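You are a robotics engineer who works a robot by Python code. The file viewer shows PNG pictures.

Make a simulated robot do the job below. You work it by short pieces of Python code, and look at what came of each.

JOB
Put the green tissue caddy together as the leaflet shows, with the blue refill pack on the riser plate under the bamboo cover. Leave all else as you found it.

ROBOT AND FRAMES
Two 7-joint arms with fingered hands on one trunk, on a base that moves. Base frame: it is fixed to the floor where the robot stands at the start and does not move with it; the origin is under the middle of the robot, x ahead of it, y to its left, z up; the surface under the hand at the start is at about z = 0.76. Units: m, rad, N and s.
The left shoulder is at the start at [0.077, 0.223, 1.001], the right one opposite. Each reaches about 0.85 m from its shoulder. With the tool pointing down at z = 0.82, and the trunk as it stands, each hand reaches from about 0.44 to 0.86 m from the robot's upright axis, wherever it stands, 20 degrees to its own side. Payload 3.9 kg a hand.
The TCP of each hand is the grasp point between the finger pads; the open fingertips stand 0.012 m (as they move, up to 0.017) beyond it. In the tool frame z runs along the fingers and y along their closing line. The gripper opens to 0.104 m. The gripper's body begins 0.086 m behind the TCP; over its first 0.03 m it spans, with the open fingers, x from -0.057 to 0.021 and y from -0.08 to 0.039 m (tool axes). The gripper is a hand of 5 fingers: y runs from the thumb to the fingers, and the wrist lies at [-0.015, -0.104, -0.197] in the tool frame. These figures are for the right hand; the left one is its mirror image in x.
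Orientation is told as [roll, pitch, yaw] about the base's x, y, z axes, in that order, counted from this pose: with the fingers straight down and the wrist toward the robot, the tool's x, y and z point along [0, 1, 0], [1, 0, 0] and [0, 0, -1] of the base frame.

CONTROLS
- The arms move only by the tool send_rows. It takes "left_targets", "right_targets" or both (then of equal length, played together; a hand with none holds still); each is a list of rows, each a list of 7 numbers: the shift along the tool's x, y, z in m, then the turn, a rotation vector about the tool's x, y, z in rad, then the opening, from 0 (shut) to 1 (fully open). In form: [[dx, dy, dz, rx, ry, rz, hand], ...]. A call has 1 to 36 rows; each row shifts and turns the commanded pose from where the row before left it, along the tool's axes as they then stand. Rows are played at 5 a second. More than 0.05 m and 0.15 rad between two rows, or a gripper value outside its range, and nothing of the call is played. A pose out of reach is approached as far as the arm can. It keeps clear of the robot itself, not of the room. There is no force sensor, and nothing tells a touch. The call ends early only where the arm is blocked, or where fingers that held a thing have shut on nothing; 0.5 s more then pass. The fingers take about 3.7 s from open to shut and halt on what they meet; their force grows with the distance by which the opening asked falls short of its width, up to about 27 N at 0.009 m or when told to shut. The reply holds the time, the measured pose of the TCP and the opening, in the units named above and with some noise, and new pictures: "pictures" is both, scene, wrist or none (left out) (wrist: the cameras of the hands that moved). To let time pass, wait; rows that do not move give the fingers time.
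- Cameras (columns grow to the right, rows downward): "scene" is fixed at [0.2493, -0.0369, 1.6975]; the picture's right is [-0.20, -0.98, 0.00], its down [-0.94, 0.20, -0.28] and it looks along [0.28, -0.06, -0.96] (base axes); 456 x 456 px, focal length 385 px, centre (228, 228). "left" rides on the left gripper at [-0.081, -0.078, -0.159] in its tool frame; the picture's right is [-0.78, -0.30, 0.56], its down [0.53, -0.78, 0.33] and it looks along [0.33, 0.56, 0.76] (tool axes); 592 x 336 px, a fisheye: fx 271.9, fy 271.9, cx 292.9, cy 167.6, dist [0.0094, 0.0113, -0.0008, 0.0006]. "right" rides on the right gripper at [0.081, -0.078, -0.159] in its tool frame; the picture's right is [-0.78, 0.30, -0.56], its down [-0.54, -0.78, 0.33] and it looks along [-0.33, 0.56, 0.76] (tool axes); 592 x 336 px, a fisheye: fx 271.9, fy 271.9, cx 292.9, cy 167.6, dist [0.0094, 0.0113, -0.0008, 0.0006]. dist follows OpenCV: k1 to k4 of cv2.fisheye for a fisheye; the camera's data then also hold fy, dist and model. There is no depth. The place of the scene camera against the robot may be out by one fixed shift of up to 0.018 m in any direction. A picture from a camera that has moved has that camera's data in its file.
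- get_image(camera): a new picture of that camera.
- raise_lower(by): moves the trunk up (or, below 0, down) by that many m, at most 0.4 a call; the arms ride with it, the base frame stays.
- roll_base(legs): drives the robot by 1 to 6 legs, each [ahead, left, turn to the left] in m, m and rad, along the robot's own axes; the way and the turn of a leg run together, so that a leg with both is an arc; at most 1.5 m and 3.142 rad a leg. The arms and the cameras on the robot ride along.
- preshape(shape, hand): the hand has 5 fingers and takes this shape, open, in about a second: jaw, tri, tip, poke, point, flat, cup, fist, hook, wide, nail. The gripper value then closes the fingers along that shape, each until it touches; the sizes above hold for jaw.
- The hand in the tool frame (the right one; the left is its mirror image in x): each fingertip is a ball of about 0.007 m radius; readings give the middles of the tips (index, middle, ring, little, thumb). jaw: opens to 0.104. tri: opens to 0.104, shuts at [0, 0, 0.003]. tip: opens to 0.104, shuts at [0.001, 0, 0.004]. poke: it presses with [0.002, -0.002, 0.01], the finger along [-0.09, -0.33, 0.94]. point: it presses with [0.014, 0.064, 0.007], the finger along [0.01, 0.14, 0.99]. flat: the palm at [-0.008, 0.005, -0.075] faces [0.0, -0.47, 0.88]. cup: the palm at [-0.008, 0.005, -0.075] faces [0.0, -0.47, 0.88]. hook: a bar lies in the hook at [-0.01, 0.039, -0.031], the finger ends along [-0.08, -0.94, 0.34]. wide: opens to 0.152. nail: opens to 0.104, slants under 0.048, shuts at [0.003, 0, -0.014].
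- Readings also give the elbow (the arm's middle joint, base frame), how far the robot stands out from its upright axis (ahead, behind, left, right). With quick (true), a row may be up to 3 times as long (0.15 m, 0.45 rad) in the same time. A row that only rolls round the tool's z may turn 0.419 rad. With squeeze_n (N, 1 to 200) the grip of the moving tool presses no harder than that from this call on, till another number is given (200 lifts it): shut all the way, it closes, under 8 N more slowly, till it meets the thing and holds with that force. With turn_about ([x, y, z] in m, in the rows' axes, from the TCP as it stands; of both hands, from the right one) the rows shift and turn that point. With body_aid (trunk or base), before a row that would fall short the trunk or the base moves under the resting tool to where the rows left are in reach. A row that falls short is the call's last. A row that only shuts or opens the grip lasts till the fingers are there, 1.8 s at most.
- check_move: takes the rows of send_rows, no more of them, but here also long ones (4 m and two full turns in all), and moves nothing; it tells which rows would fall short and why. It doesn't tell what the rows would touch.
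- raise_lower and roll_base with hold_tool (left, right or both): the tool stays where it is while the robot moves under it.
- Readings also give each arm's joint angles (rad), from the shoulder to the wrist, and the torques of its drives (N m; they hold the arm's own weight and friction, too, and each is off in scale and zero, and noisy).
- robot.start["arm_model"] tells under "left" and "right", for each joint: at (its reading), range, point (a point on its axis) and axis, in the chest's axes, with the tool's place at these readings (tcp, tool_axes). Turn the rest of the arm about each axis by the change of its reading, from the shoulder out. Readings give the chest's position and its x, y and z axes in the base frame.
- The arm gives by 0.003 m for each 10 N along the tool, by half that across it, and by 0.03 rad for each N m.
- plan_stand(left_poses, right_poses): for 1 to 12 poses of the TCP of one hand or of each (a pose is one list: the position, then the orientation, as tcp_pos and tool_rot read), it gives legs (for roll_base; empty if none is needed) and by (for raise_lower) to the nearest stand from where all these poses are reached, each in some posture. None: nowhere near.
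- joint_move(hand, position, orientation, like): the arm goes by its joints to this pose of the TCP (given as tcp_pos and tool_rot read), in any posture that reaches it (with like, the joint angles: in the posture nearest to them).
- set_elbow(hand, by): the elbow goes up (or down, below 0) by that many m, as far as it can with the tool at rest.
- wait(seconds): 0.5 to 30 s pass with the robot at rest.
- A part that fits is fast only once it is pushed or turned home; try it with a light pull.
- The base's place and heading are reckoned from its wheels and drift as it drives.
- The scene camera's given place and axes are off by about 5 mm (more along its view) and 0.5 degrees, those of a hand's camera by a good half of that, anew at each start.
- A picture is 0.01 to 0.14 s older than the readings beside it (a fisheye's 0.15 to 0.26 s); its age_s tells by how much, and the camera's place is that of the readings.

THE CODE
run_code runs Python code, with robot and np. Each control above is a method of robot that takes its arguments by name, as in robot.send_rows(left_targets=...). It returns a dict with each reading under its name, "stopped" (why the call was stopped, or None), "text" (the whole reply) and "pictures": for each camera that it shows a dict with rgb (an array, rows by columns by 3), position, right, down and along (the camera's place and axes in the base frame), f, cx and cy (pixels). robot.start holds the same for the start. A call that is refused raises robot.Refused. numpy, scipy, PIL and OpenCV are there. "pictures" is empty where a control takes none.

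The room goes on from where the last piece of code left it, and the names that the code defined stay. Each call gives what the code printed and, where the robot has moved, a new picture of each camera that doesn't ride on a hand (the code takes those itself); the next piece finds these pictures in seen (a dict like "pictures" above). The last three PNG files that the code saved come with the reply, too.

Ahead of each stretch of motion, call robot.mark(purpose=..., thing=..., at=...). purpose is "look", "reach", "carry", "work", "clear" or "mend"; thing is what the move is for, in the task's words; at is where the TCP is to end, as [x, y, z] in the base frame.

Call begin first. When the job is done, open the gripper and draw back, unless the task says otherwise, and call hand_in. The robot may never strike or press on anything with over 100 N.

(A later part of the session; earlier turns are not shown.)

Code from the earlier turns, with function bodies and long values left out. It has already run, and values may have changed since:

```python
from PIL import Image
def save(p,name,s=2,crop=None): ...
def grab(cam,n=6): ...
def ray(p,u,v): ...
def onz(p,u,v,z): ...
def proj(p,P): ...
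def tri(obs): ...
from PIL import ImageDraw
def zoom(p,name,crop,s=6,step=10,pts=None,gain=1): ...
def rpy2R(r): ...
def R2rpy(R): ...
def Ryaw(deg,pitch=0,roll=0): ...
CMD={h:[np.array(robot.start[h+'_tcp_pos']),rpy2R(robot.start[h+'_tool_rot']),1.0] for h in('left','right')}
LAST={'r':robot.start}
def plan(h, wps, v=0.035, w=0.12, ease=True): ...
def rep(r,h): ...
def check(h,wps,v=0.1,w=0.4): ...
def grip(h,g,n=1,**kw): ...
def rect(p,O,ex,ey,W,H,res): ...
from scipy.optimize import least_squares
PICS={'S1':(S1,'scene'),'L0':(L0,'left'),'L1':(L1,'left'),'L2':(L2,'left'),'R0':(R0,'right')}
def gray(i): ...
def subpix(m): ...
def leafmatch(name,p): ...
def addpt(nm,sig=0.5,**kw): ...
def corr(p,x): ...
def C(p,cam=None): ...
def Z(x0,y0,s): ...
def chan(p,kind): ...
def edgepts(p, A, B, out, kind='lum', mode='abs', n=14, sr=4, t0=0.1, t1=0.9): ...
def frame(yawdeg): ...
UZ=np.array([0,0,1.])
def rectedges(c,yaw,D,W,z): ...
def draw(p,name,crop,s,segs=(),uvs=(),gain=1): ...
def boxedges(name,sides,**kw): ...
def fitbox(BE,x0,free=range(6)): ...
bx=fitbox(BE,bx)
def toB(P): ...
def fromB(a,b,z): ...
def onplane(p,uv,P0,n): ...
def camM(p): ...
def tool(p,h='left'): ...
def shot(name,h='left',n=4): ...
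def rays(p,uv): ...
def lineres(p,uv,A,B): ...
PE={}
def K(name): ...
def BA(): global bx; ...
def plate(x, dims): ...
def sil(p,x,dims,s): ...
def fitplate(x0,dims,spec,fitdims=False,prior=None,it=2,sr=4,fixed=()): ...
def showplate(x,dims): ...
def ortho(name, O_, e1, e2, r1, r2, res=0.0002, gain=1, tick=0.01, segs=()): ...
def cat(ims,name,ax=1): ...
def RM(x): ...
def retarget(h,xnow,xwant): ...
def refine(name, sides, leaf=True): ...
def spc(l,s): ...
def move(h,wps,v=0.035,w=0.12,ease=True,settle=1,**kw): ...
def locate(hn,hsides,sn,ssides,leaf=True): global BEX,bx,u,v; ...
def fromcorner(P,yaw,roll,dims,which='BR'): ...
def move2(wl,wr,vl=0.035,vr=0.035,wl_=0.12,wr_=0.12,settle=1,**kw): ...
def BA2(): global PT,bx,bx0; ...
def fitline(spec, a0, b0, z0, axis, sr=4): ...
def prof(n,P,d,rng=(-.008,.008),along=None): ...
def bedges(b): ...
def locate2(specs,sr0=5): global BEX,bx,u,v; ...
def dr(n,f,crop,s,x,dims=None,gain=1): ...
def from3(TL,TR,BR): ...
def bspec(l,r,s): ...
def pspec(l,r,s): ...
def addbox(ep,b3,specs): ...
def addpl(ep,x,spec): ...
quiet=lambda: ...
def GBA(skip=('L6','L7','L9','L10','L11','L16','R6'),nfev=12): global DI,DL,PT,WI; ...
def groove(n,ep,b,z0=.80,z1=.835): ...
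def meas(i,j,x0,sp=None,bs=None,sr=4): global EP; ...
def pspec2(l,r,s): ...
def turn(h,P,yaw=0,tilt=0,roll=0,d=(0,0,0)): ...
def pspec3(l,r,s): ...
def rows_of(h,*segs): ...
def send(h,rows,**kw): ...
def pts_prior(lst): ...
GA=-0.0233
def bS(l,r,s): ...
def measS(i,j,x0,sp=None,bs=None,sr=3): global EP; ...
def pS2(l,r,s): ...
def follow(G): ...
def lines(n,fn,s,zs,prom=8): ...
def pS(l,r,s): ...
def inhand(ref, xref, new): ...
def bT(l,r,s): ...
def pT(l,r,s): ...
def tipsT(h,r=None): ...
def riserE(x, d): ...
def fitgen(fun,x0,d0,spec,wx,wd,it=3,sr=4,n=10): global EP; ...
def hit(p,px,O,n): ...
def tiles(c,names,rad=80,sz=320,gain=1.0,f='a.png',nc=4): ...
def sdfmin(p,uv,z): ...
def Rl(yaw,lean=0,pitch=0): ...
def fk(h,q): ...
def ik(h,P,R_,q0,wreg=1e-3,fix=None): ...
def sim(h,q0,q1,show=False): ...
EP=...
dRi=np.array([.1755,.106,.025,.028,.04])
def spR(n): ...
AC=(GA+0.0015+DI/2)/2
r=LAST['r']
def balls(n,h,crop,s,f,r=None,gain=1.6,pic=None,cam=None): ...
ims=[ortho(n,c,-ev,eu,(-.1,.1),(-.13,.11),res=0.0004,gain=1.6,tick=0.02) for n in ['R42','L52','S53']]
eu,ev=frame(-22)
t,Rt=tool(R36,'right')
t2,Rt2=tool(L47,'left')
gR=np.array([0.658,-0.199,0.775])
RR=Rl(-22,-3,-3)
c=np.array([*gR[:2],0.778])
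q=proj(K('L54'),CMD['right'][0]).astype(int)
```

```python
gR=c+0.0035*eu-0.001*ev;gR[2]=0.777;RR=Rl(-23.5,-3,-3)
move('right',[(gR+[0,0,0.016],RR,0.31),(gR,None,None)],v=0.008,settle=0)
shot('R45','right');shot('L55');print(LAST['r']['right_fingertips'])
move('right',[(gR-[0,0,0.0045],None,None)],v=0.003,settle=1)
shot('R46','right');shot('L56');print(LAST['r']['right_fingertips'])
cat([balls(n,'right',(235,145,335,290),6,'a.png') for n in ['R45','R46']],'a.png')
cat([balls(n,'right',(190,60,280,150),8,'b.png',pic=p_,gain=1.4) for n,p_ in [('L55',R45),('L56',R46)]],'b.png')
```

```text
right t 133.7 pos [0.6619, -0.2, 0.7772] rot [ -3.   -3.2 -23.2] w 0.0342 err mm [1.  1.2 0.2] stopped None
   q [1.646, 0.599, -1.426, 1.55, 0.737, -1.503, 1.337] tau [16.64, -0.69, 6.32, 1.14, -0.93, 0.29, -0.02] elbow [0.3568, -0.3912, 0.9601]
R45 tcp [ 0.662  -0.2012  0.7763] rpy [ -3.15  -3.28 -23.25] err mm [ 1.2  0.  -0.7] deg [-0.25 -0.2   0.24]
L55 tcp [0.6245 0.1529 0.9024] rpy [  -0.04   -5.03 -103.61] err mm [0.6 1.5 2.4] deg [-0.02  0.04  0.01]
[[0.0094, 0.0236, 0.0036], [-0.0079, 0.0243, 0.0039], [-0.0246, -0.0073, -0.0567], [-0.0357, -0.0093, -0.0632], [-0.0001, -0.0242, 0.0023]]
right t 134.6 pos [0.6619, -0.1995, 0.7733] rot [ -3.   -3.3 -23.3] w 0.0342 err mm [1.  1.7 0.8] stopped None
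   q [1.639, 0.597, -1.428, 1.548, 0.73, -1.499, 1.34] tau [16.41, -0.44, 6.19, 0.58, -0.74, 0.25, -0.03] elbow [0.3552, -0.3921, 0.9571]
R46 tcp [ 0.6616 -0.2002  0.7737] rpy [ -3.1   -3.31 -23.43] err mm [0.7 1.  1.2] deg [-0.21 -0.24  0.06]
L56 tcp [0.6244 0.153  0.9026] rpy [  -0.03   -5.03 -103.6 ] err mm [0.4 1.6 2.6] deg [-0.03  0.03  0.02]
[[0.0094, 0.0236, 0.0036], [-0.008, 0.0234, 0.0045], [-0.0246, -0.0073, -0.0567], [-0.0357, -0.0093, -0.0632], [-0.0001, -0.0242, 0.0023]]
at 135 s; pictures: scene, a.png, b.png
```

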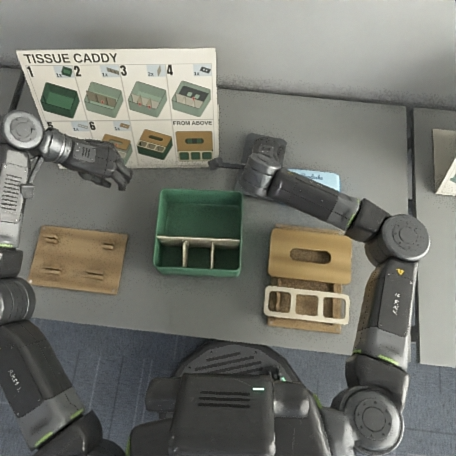

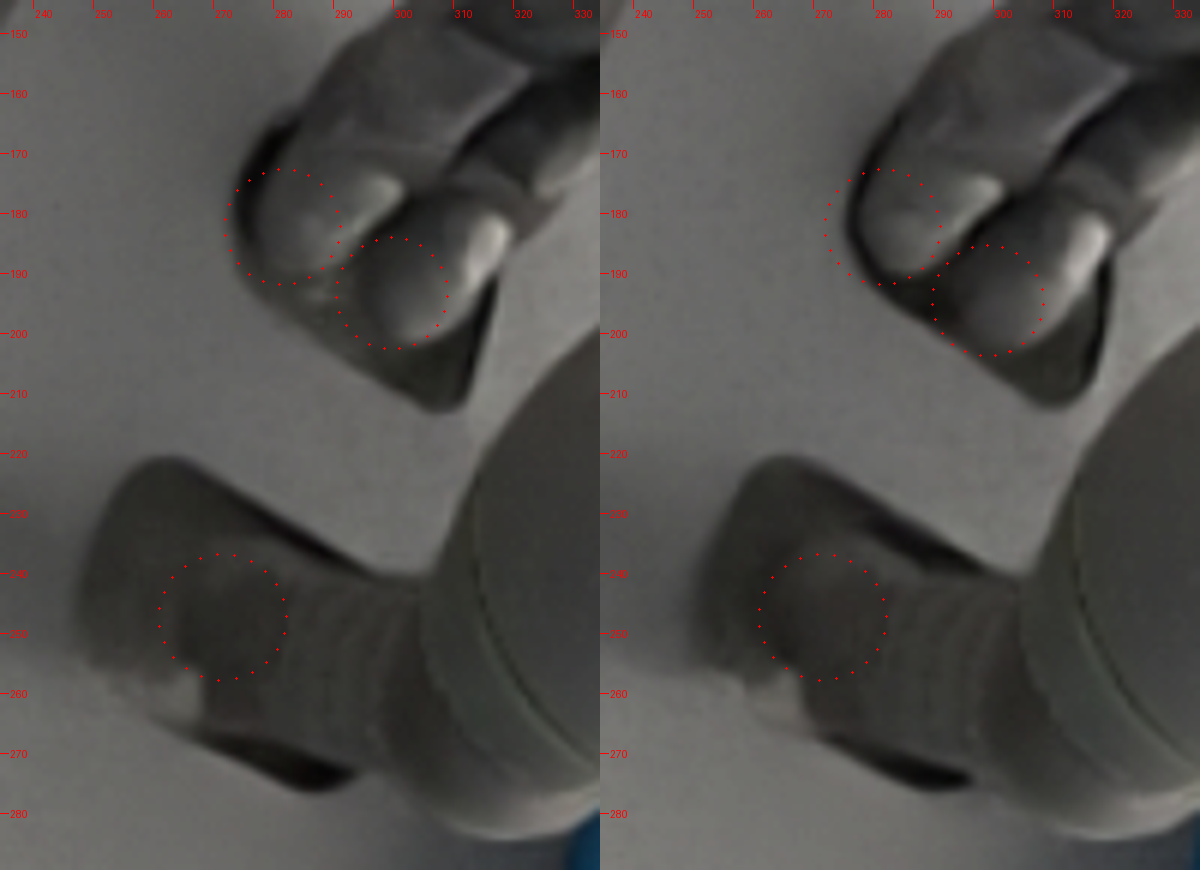

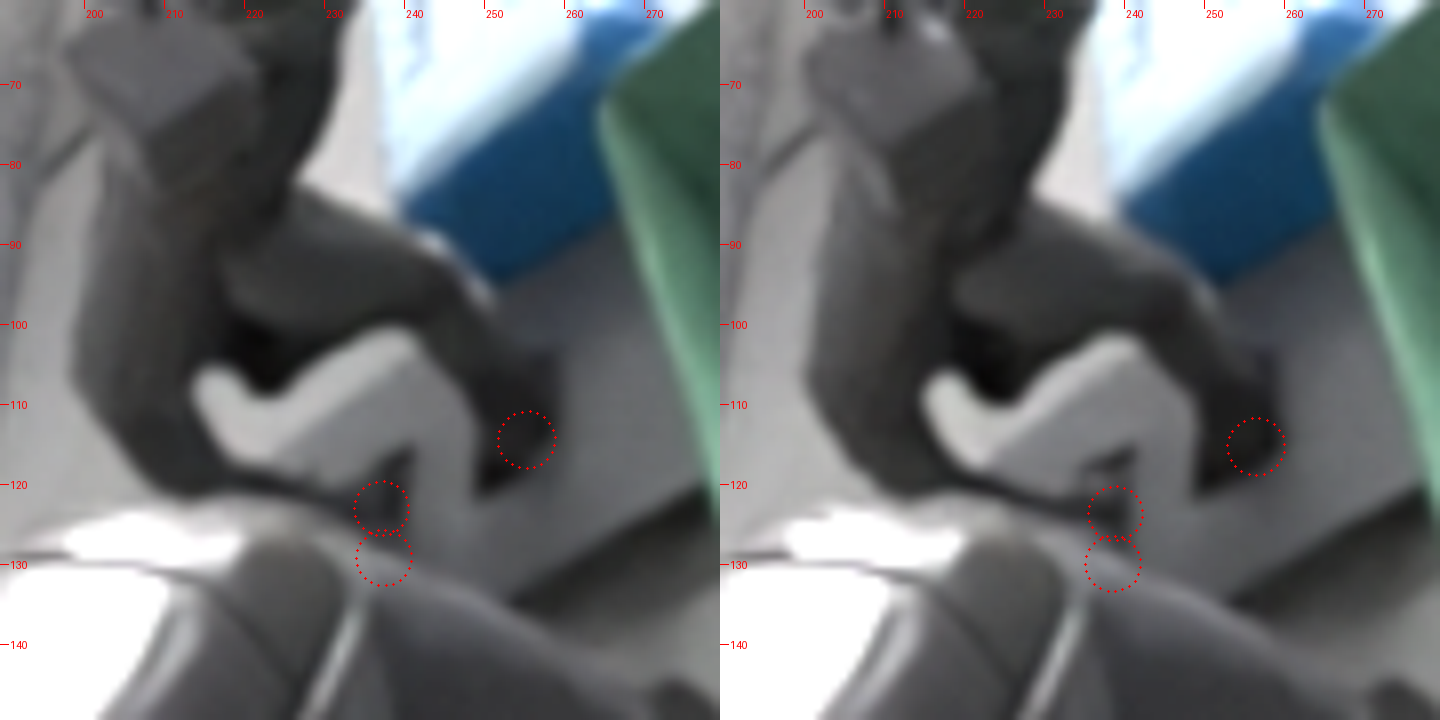

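```python
move('right',[(CMD['right'][0]-[0,0,0.002],None,None)],v=0.003,settle=0)
shot('R47','right');print(LAST['r']['right_fingertips'])
grip('right',0.0,1,squeeze_n=8)
shot('R48','right');shot('L57')
cat([balls(n,'right',(235,145,335,290),6,'a.png') for n in ['R47','R48']],'a.png')
zoom(K('R48'),'b.png',(150,70,450,336),3,gain=1.5)
```

```text
right t 135.3 pos [0.6617, -0.1994, 0.7735] rot [ -3.   -3.6 -23.3] w 0.034 err mm [0.8 1.8 3. ] stopped None
   q [1.637, 0.595, -1.428, 1.546, 0.726, -1.497, 1.342] tau [14.29, -0.14, 4.99, 0.41, -0.2, 0.02, -0.15] elbow [0.3583, -0.3895, 0.9573]
R47 tcp [ 0.6625 -0.1998  0.7726] rpy [ -2.98  -3.54 -23.21] err mm [1.7 1.4 2.1] deg [-0.2 -0.5  0.3]
[[0.0094, 0.0236, 0.0036], [-0.0091, 0.0223, 0.004], [-0.0246, -0.0073, -0.0567], [-0.0357, -0.0093, -0.0632], [-0.0001, -0.0242, 0.0023]]
right t 137.1 pos [0.661, -0.1997, 0.7712] rot [ -3.   -3.  -23.3] w 0.011 err mm [0.1 1.5 0.7] stopped None
   q [1.635, 0.597, -1.426, 1.546, 0.733, -1.496, 1.34] tau [16.06, 0.69, 5.55, 0.93, -0.7, -0.04, -0.08] elbow [0.3566, -0.3915, 0.9551]
   tips [[0.0082, 0.0104, 0.003], [-0.0091, 0.0067, 0.0019], [-0.0247, -0.0073, -0.0599], [-0.0359, -0.0081, -0.0667], [0.0012, -0.0074, 0.0013]]
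R48 tcp [ 0.6604 -0.1998  0.7696] rpy [ -2.85  -3.02 -23.34] err mm [-0.5  1.5 -0.9] deg [ 0.13 -0.08  0.17]
L57 tcp [0.6247 0.1529 0.9024] rpy [  -0.04   -5.03 -103.62] err mm [0.8 1.5 2.4] deg [-0.02  0.05  0.01]
at 137 s; pictures: scene, a.png, b.png
```

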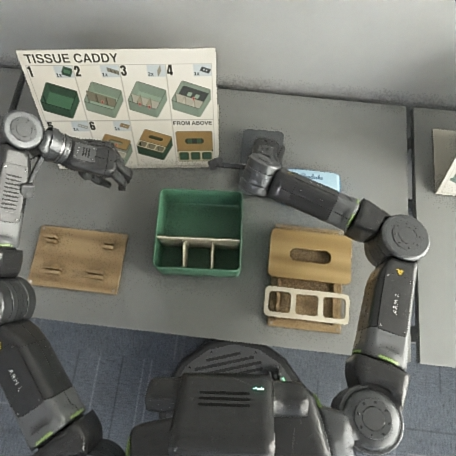

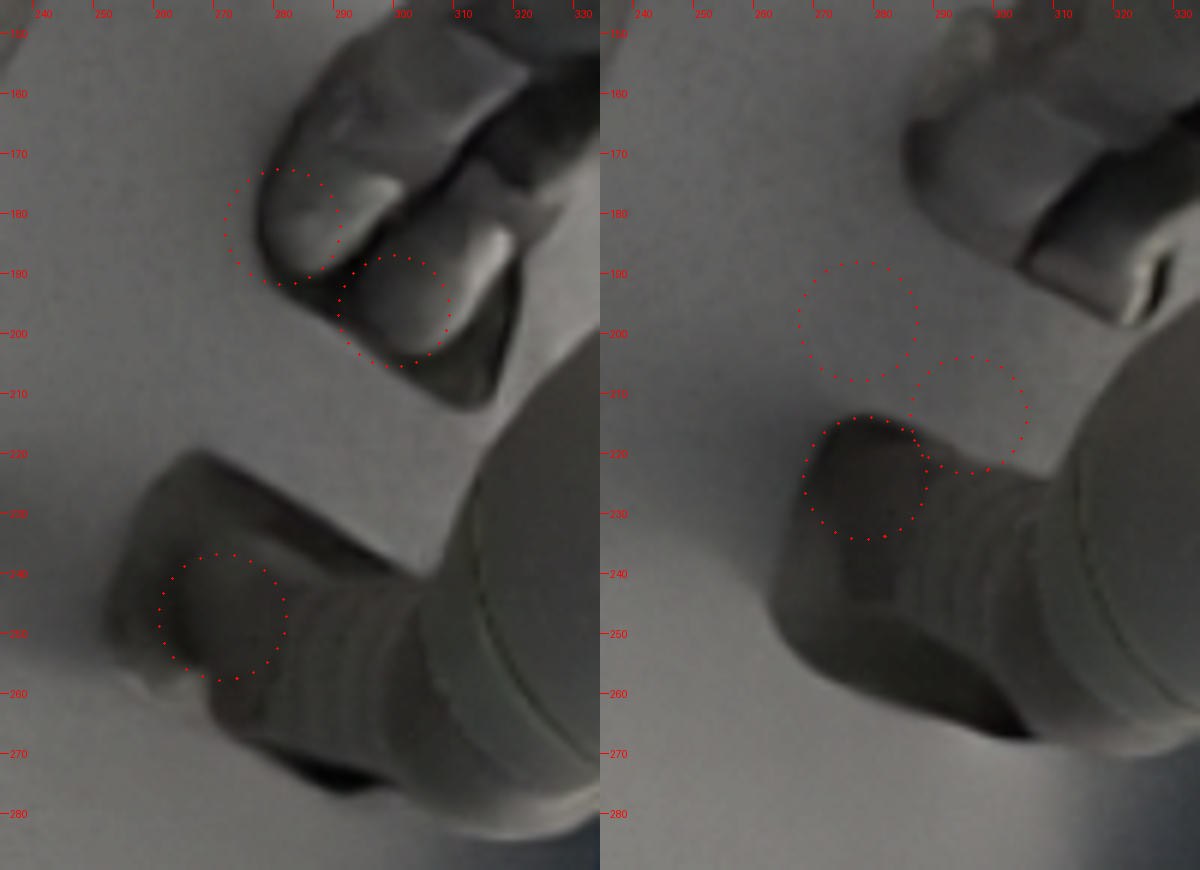

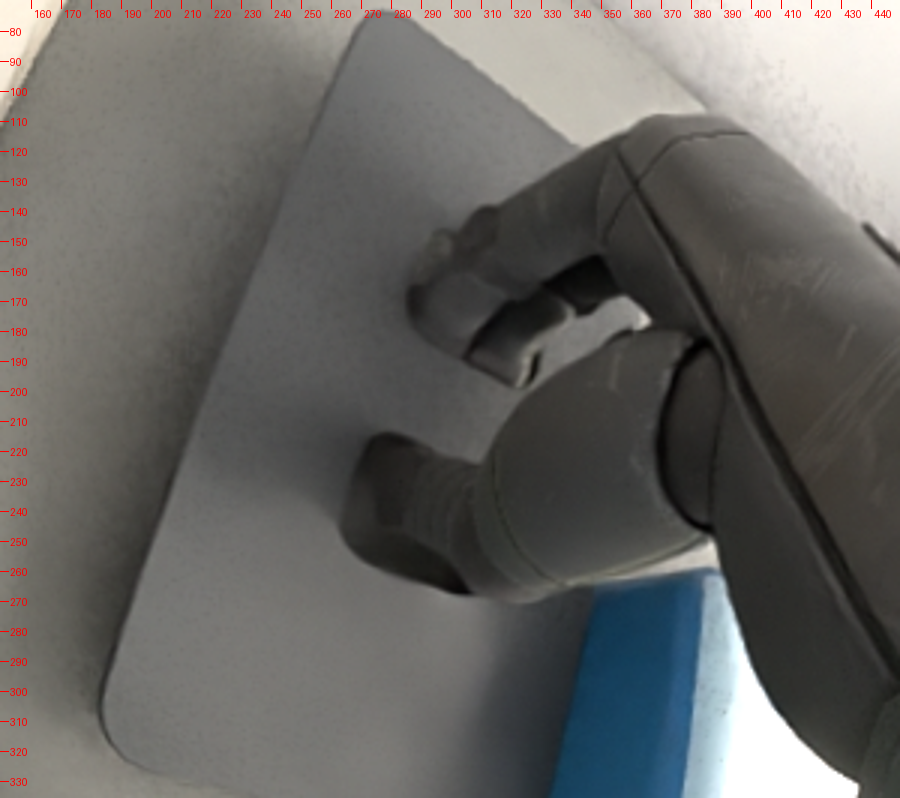

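```python
shot('S56','scene')
def fitpts(fun,x0,d,pts,w=None):
    sc=np.array([.001]*3+[.5]*3);x0=np.array(x0,float)
    def f(y):
        E=fun(x0+y*sc,d);return np.concatenate([lineres(K(n),np.array(uv,float),*E[s][:2]) for n,s,uv in pts]+[y*.01])
    S_=least_squares(f,np.zeros(6));print((x0+S_.x*sc).round(4),S_.fun[:-6].round(1));return x0+S_.x*sc
x=fitpts(riserE,[0.66,-0.2,0.785,-23,-5,0],dRi,[('R48','far',[(290,78),(340,116)]),('R48','left',[(265,80),(225,175),(186,290)]),('R48','near',[(200,327),(235,334)]),('R48','right',[(346,268),(334,333)]),('R48','f_near',[(298,185),(318,196)]),('R48','n_near',[(275,259),(298,266)])])
x48,_=fitgen(riserE,x,dRi,[('R48','far',.12,.6,'lum','abs'),('R48','left',.1,.9,'lum','abs'),('R48','right',.65,.8,'lum','abs'),('R48','near',.7,.9,'lum','abs'),('R48','n_near',.25,.7,'lum','abs'),('S56','far',.15,.85,'lum','rise'),('S56','right',.1,.3,'lum','rise'),('L57','right',.1,.3,'lum','rise')],[.01]*6,[100]*5,sr=3)
t,Rt=tool(R48,'right');print(Rt.T@(x48[:3]-t))
def drawE(n,f,crop,s,E,gain=1.4): draw(K(n),f,crop,s,list(E.values()),np.vstack([np.zeros((0,2))]+[e[2] for e in EP if e[0]==n]),gain=gain)
drawE('R48','a.png',(150,60,450,336),3,riserE(x48,dRi));drawE('L57','b.png',(180,60,290,150),8,riserE(x48,dRi))
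```

```text
[  0.6645  -0.1998   0.7871 -16.2759  -6.3087   0.1104] [-0.3  0.2  0.4 -0.5  0.1 -0.1  0.6  0.6 -0.8  0.2  0.1 -0.8  0. ]
pose [  0.6636  -0.2008   0.7875 -16.7562  -6.0396   0.2586] dims [0.1755 0.106  0.025  0.028  0.04  ] sd [0.0001 0.0002 0.0003 0.1719 0.249  0.2983 0.     0.     0.     0.     0.    ]
[('R48', 'far', 10, 0.07), ('R48', 'left', 10, -0.1), ('R48', 'right', 6, 0.07), ('R48', 'near', 3, -0.19), ('R48', 'n_near', 10, -0.01), ('S56', 'far', 10, -1.22), ('S56', 'right', 5, -0.39), ('L57', 'right', 3, 0.38)]
[-0.00058824  0.00430306 -0.01767645]
at 137 s; pictures: a.png, b.png
```

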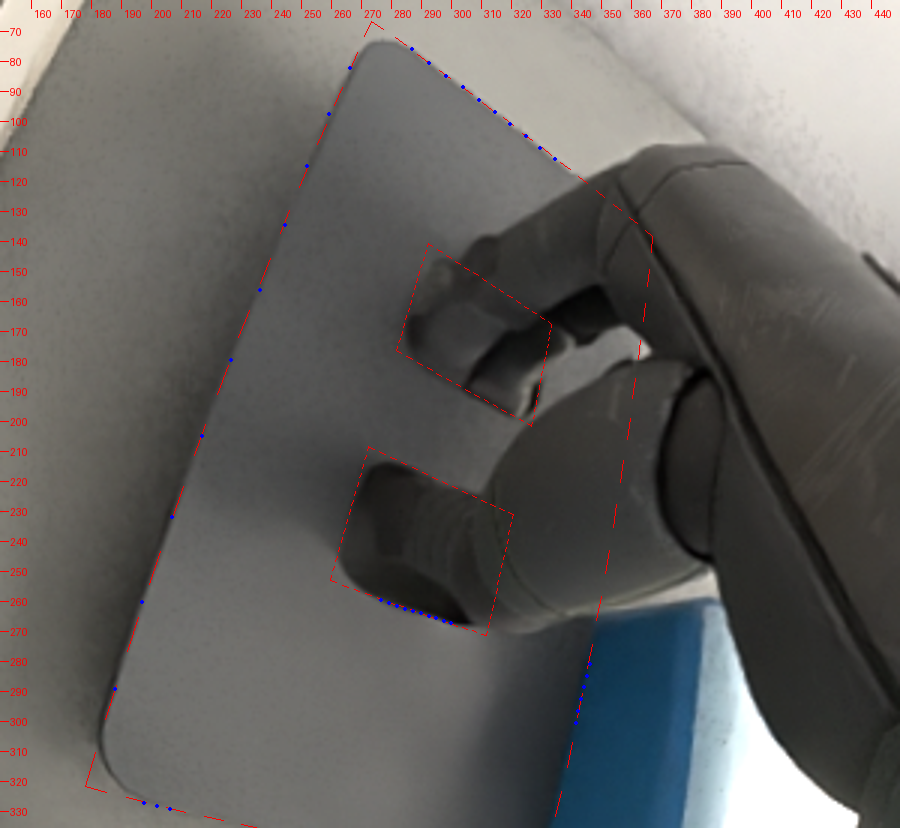

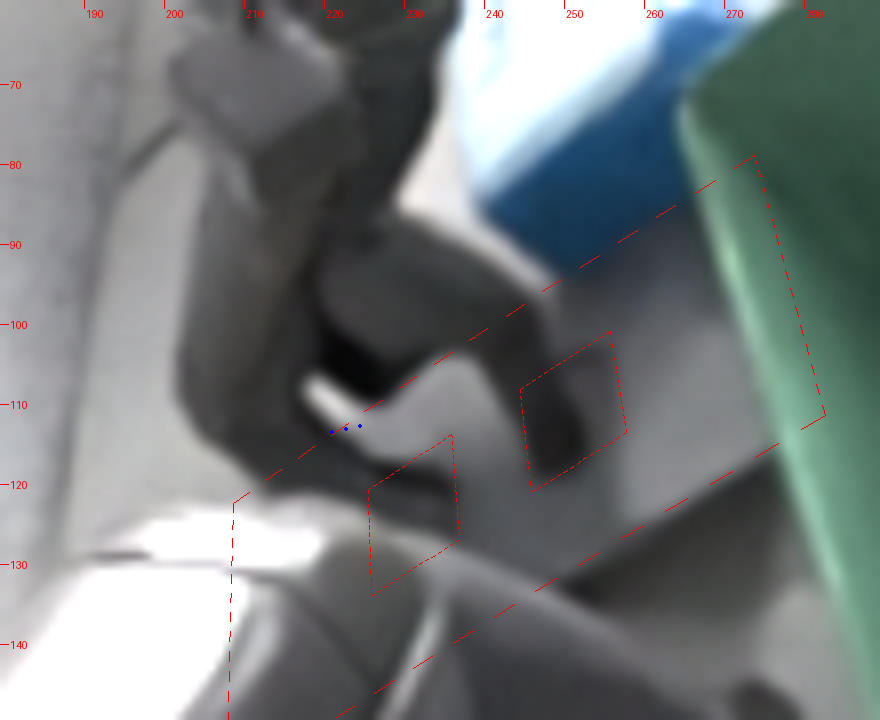

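```python
robot.mark(purpose='carry',thing='riser plate',at=[float(x) for x in fromB(AC,0,0.777)])
c0=CMD['right'][0].copy()
move('right',[(c0+0.004*ev+[0,0,0.02],None,None),(c0+0.007*ev+[0,0,0.06],None,None)],v=0.009,settle=1)
shot('R49','right');shot('L58');shot('S57','scene');print(LAST['r']['right_fingertips'])
t2,_=tool(R49,'right');x=x48.copy();x[:3]+=t2-t;EP=[]
drawE('R49','a.png',(150,60,450,336),3,riserE(x,dRi));drawE('L58','b.png',(170,40,290,150),8,riserE(x,dRi))
```

```text
right t 140.0 pos [0.6647, -0.1953, 0.8313] rot [ -3.   -3.1 -23.3] w 0.0071 err mm [ 1.2 -0.6  0.8] stopped None
   q [1.74, 0.578, -1.391, 1.538, 0.813, -1.578, 1.288] tau [17.3, 0.17, 7.04, 0.71, -0.85, 0.4, -0.1] elbow [0.361, -0.3876, 0.985]
R49 tcp [ 0.6639 -0.195   0.8302] rpy [ -2.95  -3.03 -23.32] err mm [ 0.4 -0.3 -0.3] deg [ 0.04 -0.05  0.18]
L58 tcp [0.6246 0.1529 0.9024] rpy [  -0.04   -5.03 -103.61] err mm [0.7 1.5 2.4] deg [-0.02  0.04  0.01]
[[0.0099, 0.0073, 0.0031], [-0.009, 0.0031, 0.0006], [-0.0243, -0.0039, -0.066], [-0.0366, -0.0043, -0.0696], [-0.0005, -0.0081, 0.0017]]
at 140 s; pictures: scene, a.png, b.png
```

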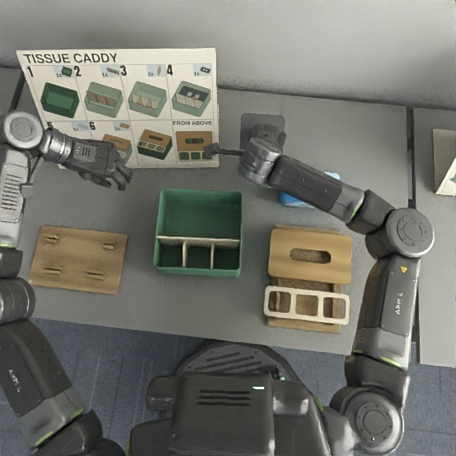

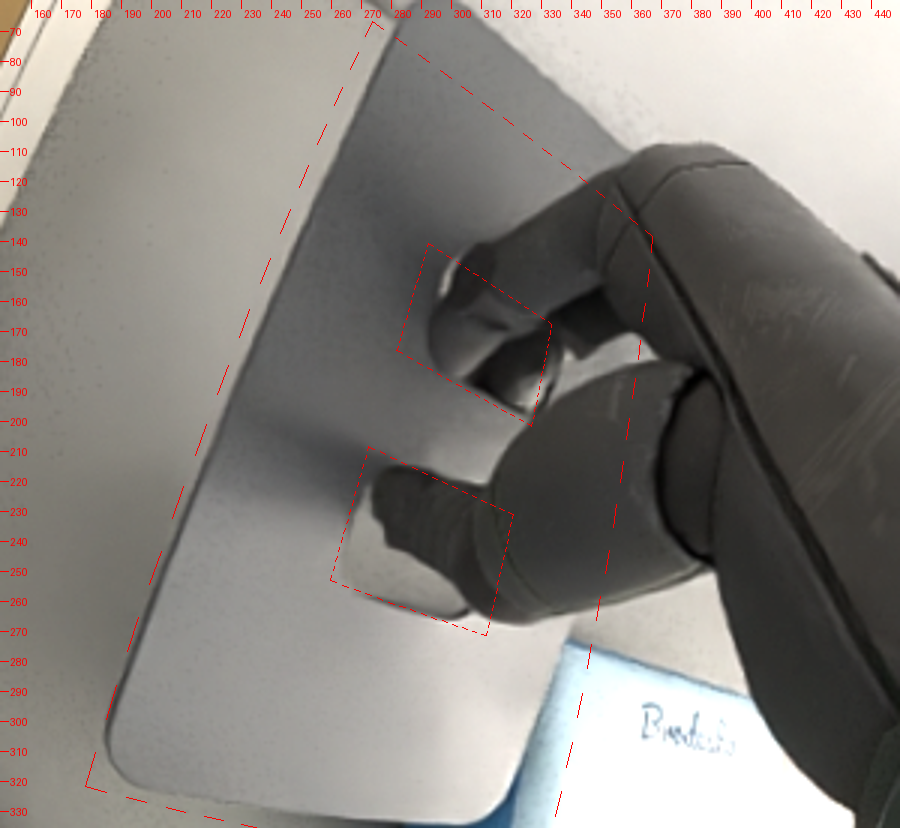

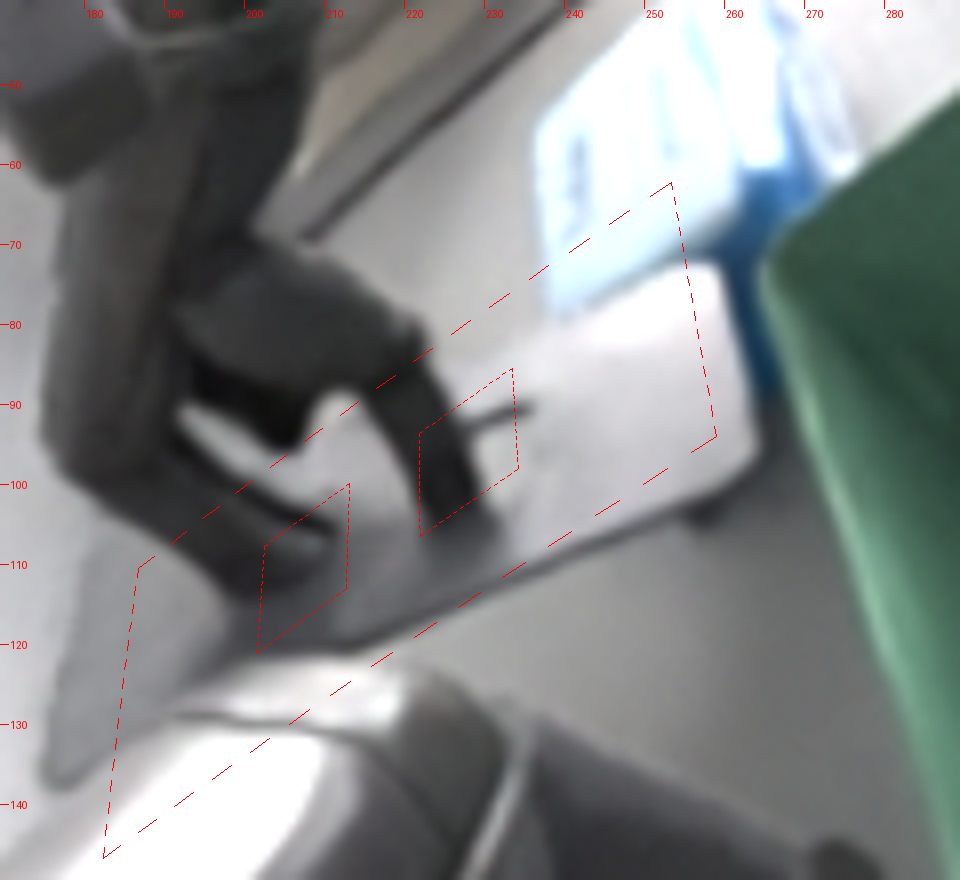

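```python
x=fitpts(riserE,x,dRi,[('R49','far',[(315,67),(355,106)]),('R49','left',[(279,75),(232,185),(188,292)]),('R49','near',[(205,323),(290,334)]),('R49','right',[(338,272),(321,312)]),('R49','f_near',[(303,185),(320,195)]),('R49','n_near',[(275,260),(296,265)]),('L58','near',[(260,77),(264,93)]),('L58','far',[(179,112),(175,133)]),('L58','left',[(215,119),(255,101)]),('L58','right',[(242,78),(252,73)])])
x49,_=fitgen(riserE,x,dRi,[('R49','far',.12,.6,'lum','abs'),('R49','left',.1,.9,'lum','abs'),('R49','right',.75,.9,'blue','abs'),('R49','near',.3,.9,'lum','abs'),('S57','far',.15,.85,'lum','rise'),('S57','right',.1,.3,'lum','rise'),('L58','near',.1,.9,'lum','fall'),('L58','far',.1,.8,'lum','rise'),('L58','right',.75,.9,'blue','abs')],[.01]*6,[100]*5,sr=3)
t,Rt=tool(R49,'right');print(Rt.T@(x49[:3]-t))
drawE('R49','a.png',(150,40,450,336),3,riserE(x49,dRi));drawE('L58','b.png',(170,40,290,150),8,riserE(x49,dRi))
xw=np.array([*fromB(AC,0,0.895),bx[2]+90,0,0])
p,R_=retarget('right',x49,xw);print(p,np.degrees(R2rpy(R_)))
```

```text
[  0.6665  -0.197    0.8499 -14.9365 -19.7436   6.0148] [-0.9  0.7 -1.   1.5 -0.5  0.4 -0.6 -0.6  1.1  0.2 -0.1 -0.3  0.9 -0.5 -1.1 -0.3  0.8 -0.5  0.3 -0.2 -0.9]
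pose [  0.6661  -0.197    0.8493 -14.1213 -20.1197   4.6761] dims [0.1755 0.106  0.025  0.028  0.04  ] sd [0.0002 0.0002 0.0002 0.1997 0.2756 0.27   0.     0.     0.     0.     0.    ]
[('R49', 'far', 10, 0.05), ('R49', 'left', 10, -0.09), ('R49', 'right', 6, 0.27), ('R49', 'near', 5, -0.11), ('S57', 'far', 10, -0.32), ('S57', 'right', 7, -0.67), ('L58', 'near', 10, -0.49), ('L58', 'far', 10, -0.15), ('L58', 'right', 9, -1.3)]
[-0.00193483  0.003767   -0.01884011]
[ 0.53144669 -0.03197181  0.87830431] [-11.15140828  15.99453236  64.91988927]
at 140 s; pictures: a.png, b.png
```

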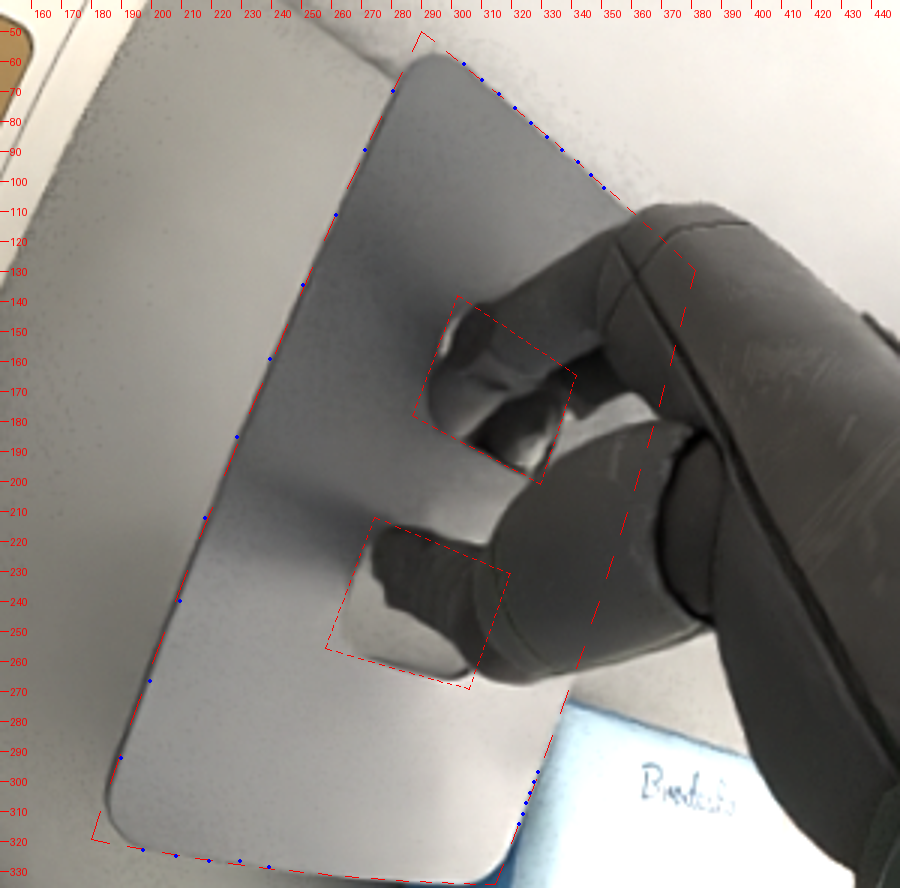

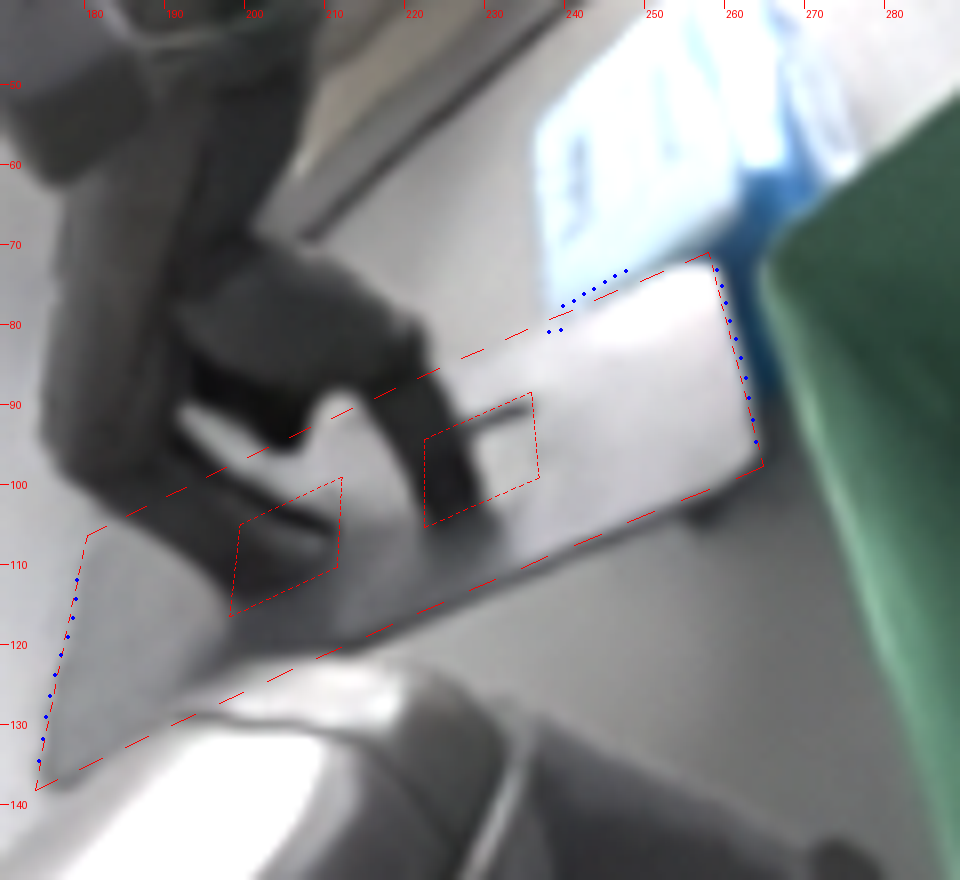

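```python
HP=np.array([(-0.054,0.025,-0.044),(-0.057,0.035,-0.085),(-0.058,0.0,-0.1),(-0.058,-0.04,-0.125),(-0.042,0.025,-0.03),(0.018,0.04,-0.035),(0.022,0.04,-0.085),(0.024,0,-0.11),(0.012,-0.05,-0.045),(0.02,-0.06,-0.09),(-0.02,-0.06,-0.06)])
xw=np.array([*fromB(AC,0,0.897),bx[2]+90,-7,1])
p,R_=retarget('right',x49,xw);print(p,np.degrees(R2rpy(R_)))
pe=p.copy();pe[2]=0.774
print(np.array([toB(pe+R_@h) for h in HP]).round(3))
p1,R1_=retarget('right',x49,np.array([0.66,-0.195,0.89,-12,-12,3]))
p2,R2_=retarget('right',x49,np.array([0.63,-0.17,0.905,5,-9,2]))
wps=[(p1,R1_,None),(p2,R2_,None),(p+[0.002,-0.012,0.008],R_,None),(p,R_,None)]
check('right',wps+[(pe,None,None)])
q=np.array(LAST['r']['right_joint angles'])
for w_ in wps+[(pe,R_,0)]: q,e=ik('right',w_[0],w_[1],q);print(q.round(2),round(e,4))
```

```text
[ 0.53167049 -0.02985995  0.87929647] [-8.79623836  9.30714222 65.49780585]
[[ 0.087  0.017  0.821]
 [ 0.086  0.034  0.86 ]
 [ 0.079  0.002  0.88 ]
 [ 0.069 -0.032  0.911]
 [ 0.077  0.016  0.806]
 [ 0.02   0.041  0.799]
 [ 0.01   0.051  0.847]
 [-0.002  0.017  0.878]
 [ 0.008 -0.046  0.824]
 [-0.007 -0.046  0.868]
 [ 0.036 -0.057  0.845]]
every row is in reach
right fingertips at the last pose, as now bent (base frame): [[0.527, -0.021, 0.768], [0.542, -0.03, 0.774], [0.548, -0.029, 0.843], [0.558, -0.034, 0.849], [0.53, -0.038, 0.774]]
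[ 1.82  0.53 -1.34  1.41  0.98 -1.68  1.13] 0.0
[ 1.84  0.57 -1.31  1.54  1.08 -1.66  0.92] 0.0
[ 1.75  0.49 -1.17  1.73  1.41 -1.46  0.  ] 0.0
[ 1.74  0.47 -1.19  1.74  1.38 -1.45  0.03] 0.0
[ 1.55  0.5  -1.29  1.77  1.21 -1.29  0.03] 0.0
at 140 s; pictures: scene
```

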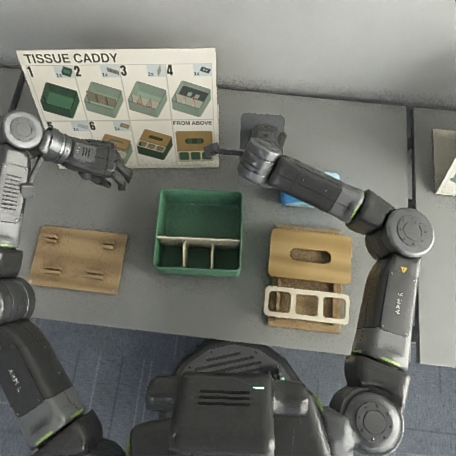

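```python
wps[2]=(p+[0.003,-0.014,0.012],R_,None)
move('right',wps,v=0.018,w=0.08,settle=2)
shot('R50','right');shot('L59');shot('S58','scene');print(LAST['r']['right_fingertips']);EP=[]
drawE('R50','a.png',(120,20,450,336),3,riserE(xw,dRi));drawE('L59','b.png',(200,0,450,190),5,riserE(xw,dRi));drawE('S58','c.png',(140,160,270,290),7,riserE(xw,dRi))
```

```text
right t 145.5 pos [0.531, -0.0297, 0.8778] rot [-8.8  9.3 65.4] w 0.0075 err mm [-0.7  0.2 -1.5] stopped None
   q [1.777, 0.476, -1.248, 1.737, 1.412, -1.407, 0.042] tau [16.27, -0.78, 7.35, 0.43, -0.23, 0.77, 0.02] elbow [0.3761, -0.3554, 0.9986]
R50 tcp [ 0.5316 -0.0312  0.8772] rpy [-8.91  9.29 65.31] err mm [-0.  -1.4 -2.1] deg [-0.04 -0.11 -0.17]
L59 tcp [0.6245 0.1532 0.9024] rpy [  -0.03   -5.05 -103.62] err mm [0.6 1.8 2.4] deg [-0.04  0.04  0.01]
[[0.0085, 0.0076, 0.0036], [-0.0087, 0.0042, 0.0], [-0.0243, -0.0039, -0.066], [-0.0366, -0.0043, -0.0696], [-0.0005, -0.0081, 0.0017]]
at 146 s; pictures: scene, a.png, b.png, c.png
```

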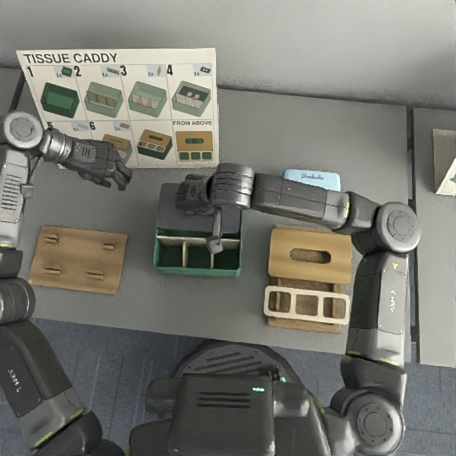

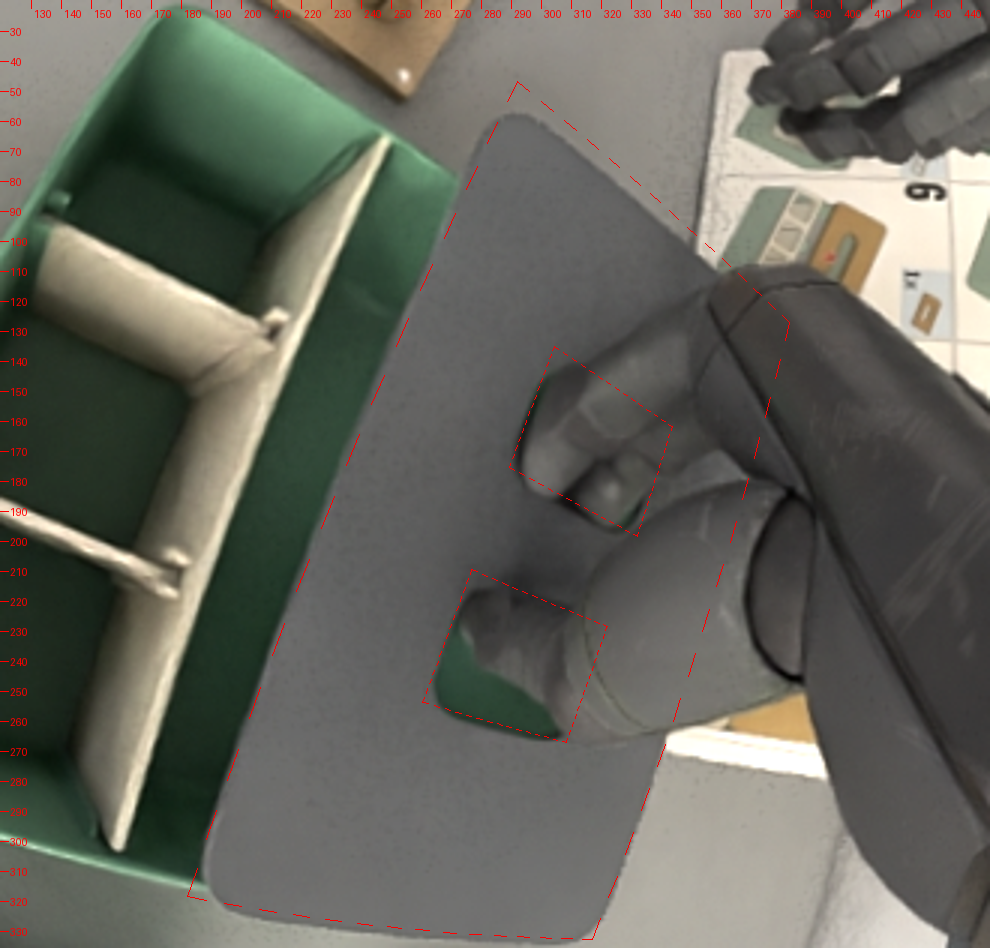

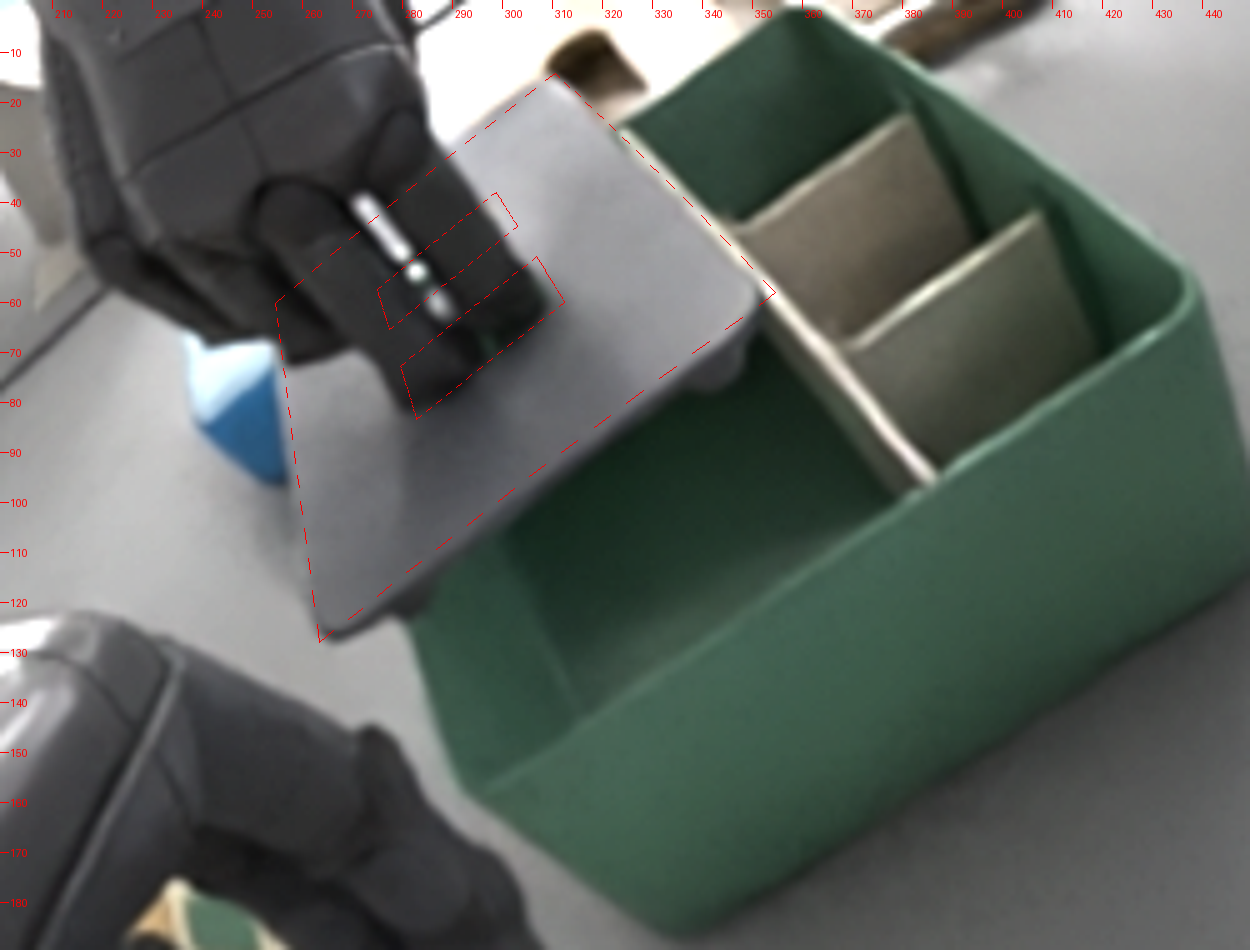

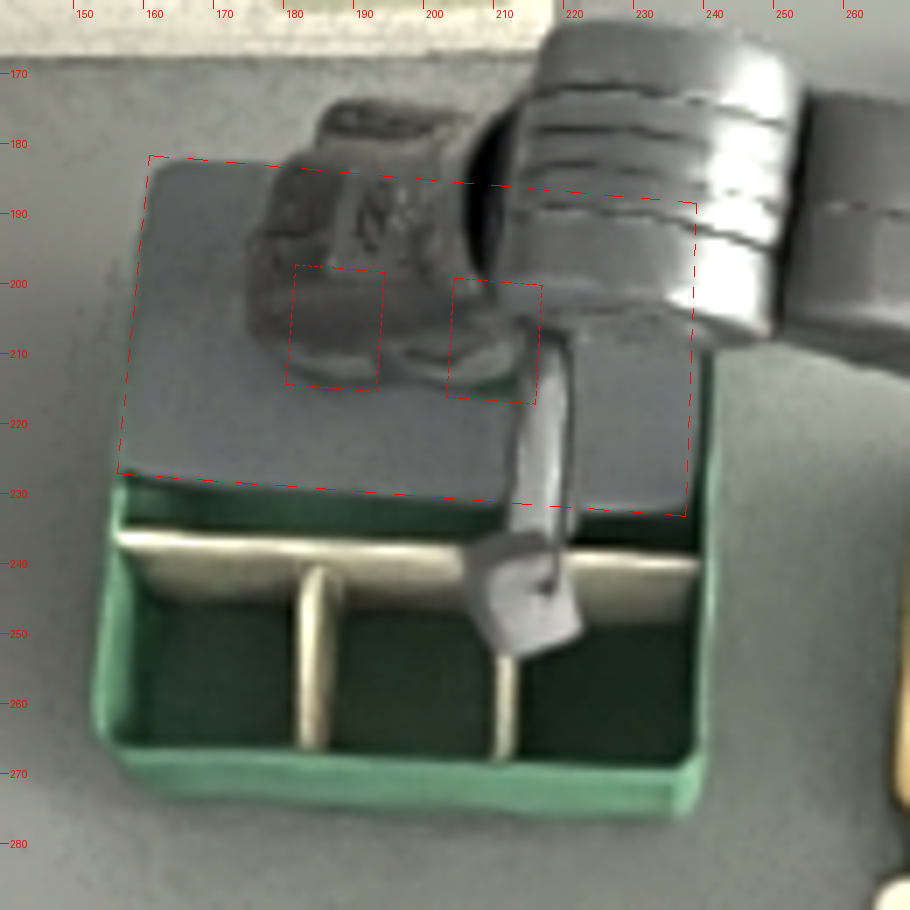

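```python
_bed=bedges
def bedges(b):
    E=_bed(b);uu,vv=frame(b[2]);c=np.array([b[0],b[1],b[5]])
    E['idivf']=(c+(GA+.0015)*uu-.094*vv,c+(GA+.0015)*uu+.094*vv,-uu);return E
locate2({'L59':[('ileft',.1,.9),('far',.15,.3),('right',.68,.85),('inear',.3,.9),('idivf',.75,.95)],'R50':[('iright',.55,.75),('left',.1,.55),('idivf',.1,.9)],'S58':[('right',.55,.9),('inear',.1,.9),('left',.1,.45),('idivf',.45,.95)]},sr0=4)
x50,_=fitgen(riserE,xw,dRi,[('R50','far',.12,.5,'lum','rise'),('R50','left',.1,.9,'green','rise'),('R50','right',.75,.9,'lum','rise'),('R50','near',.3,.55,'lum','abs'),('S58','far',.15,.85,'lum','rise'),('S58','right',.08,.2,'lum','rise'),('S58','left',.4,.9,'red','fall'),('L59','near',.6,.9,'lum','rise'),('L59','right',.1,.8,'lum','abs')],[.01]*6,[100]*5,sr=4)
print(toB(x50[:3]),x50[3]-90-bx[2]);E=riserE(x50,dRi);print([toB(E[k][0]).round(4) for k in('far','right','near','left')])
drawE('R50','a.png',(120,20,450,336),3,{**E,**{'b'+k:e for k,e in bedges(bx).items()}})
```

```text
L59 7
R50 38
box [  0.4998  -0.0142 -13.9568] [('L59', [0.2, -0.1, 0.0, -1.8, -0.7, 2.4]), ('R50', [1.3, 0.3, -0.9, -0.5, -1.7, -0.4])] [('L59', 'ileft', 9, 0.03), ('L59', 'far', 10, 0.23), ('L59', 'right', 10, -0.02), ('L59', 'inear', 10, -0.3), ('L59', 'idivf', 10, 0.41), ('R50', 'iright', 10, 0.1), ('R50', 'left', 9, 0.11), ('R50', 'idivf', 10, -0.01), ('S58', 'right', 10, -0.7), ('S58', 'inear', 10, -0.1), ('S58', 'left', 10, -0.53), ('S58', 'idivf', 10, -0.0)]
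pose [ 0.5346 -0.0225  0.8961 75.4067 -4.4003 -0.0786] dims [0.1755 0.106  0.025  0.028  0.04  ] sd [0.0003 0.0006 0.0003 0.2094 0.3498 0.158  0.     0.     0.     0.     0.    ]
[('R50', 'far', 10, 0.09), ('R50', 'left', 9, 0.08), ('R50', 'right', 10, 0.21), ('S58', 'far', 7, -0.38), ('S58', 'right', 10, -0.08), ('S58', 'left', 10, -0.5), ('L59', 'near', 9, -0.19), ('L59', 'right', 9, -1.17)]
[0.03573475 0.00037483 0.89613944] -0.6364974317198602
[array([-0.0163,  0.0885,  0.9028]), array([0.0897, 0.0873, 0.9029]), array([ 0.0878, -0.0877,  0.8895]), array([-0.0182, -0.0865,  0.8893])]
at 146 s; pictures: a.png
```

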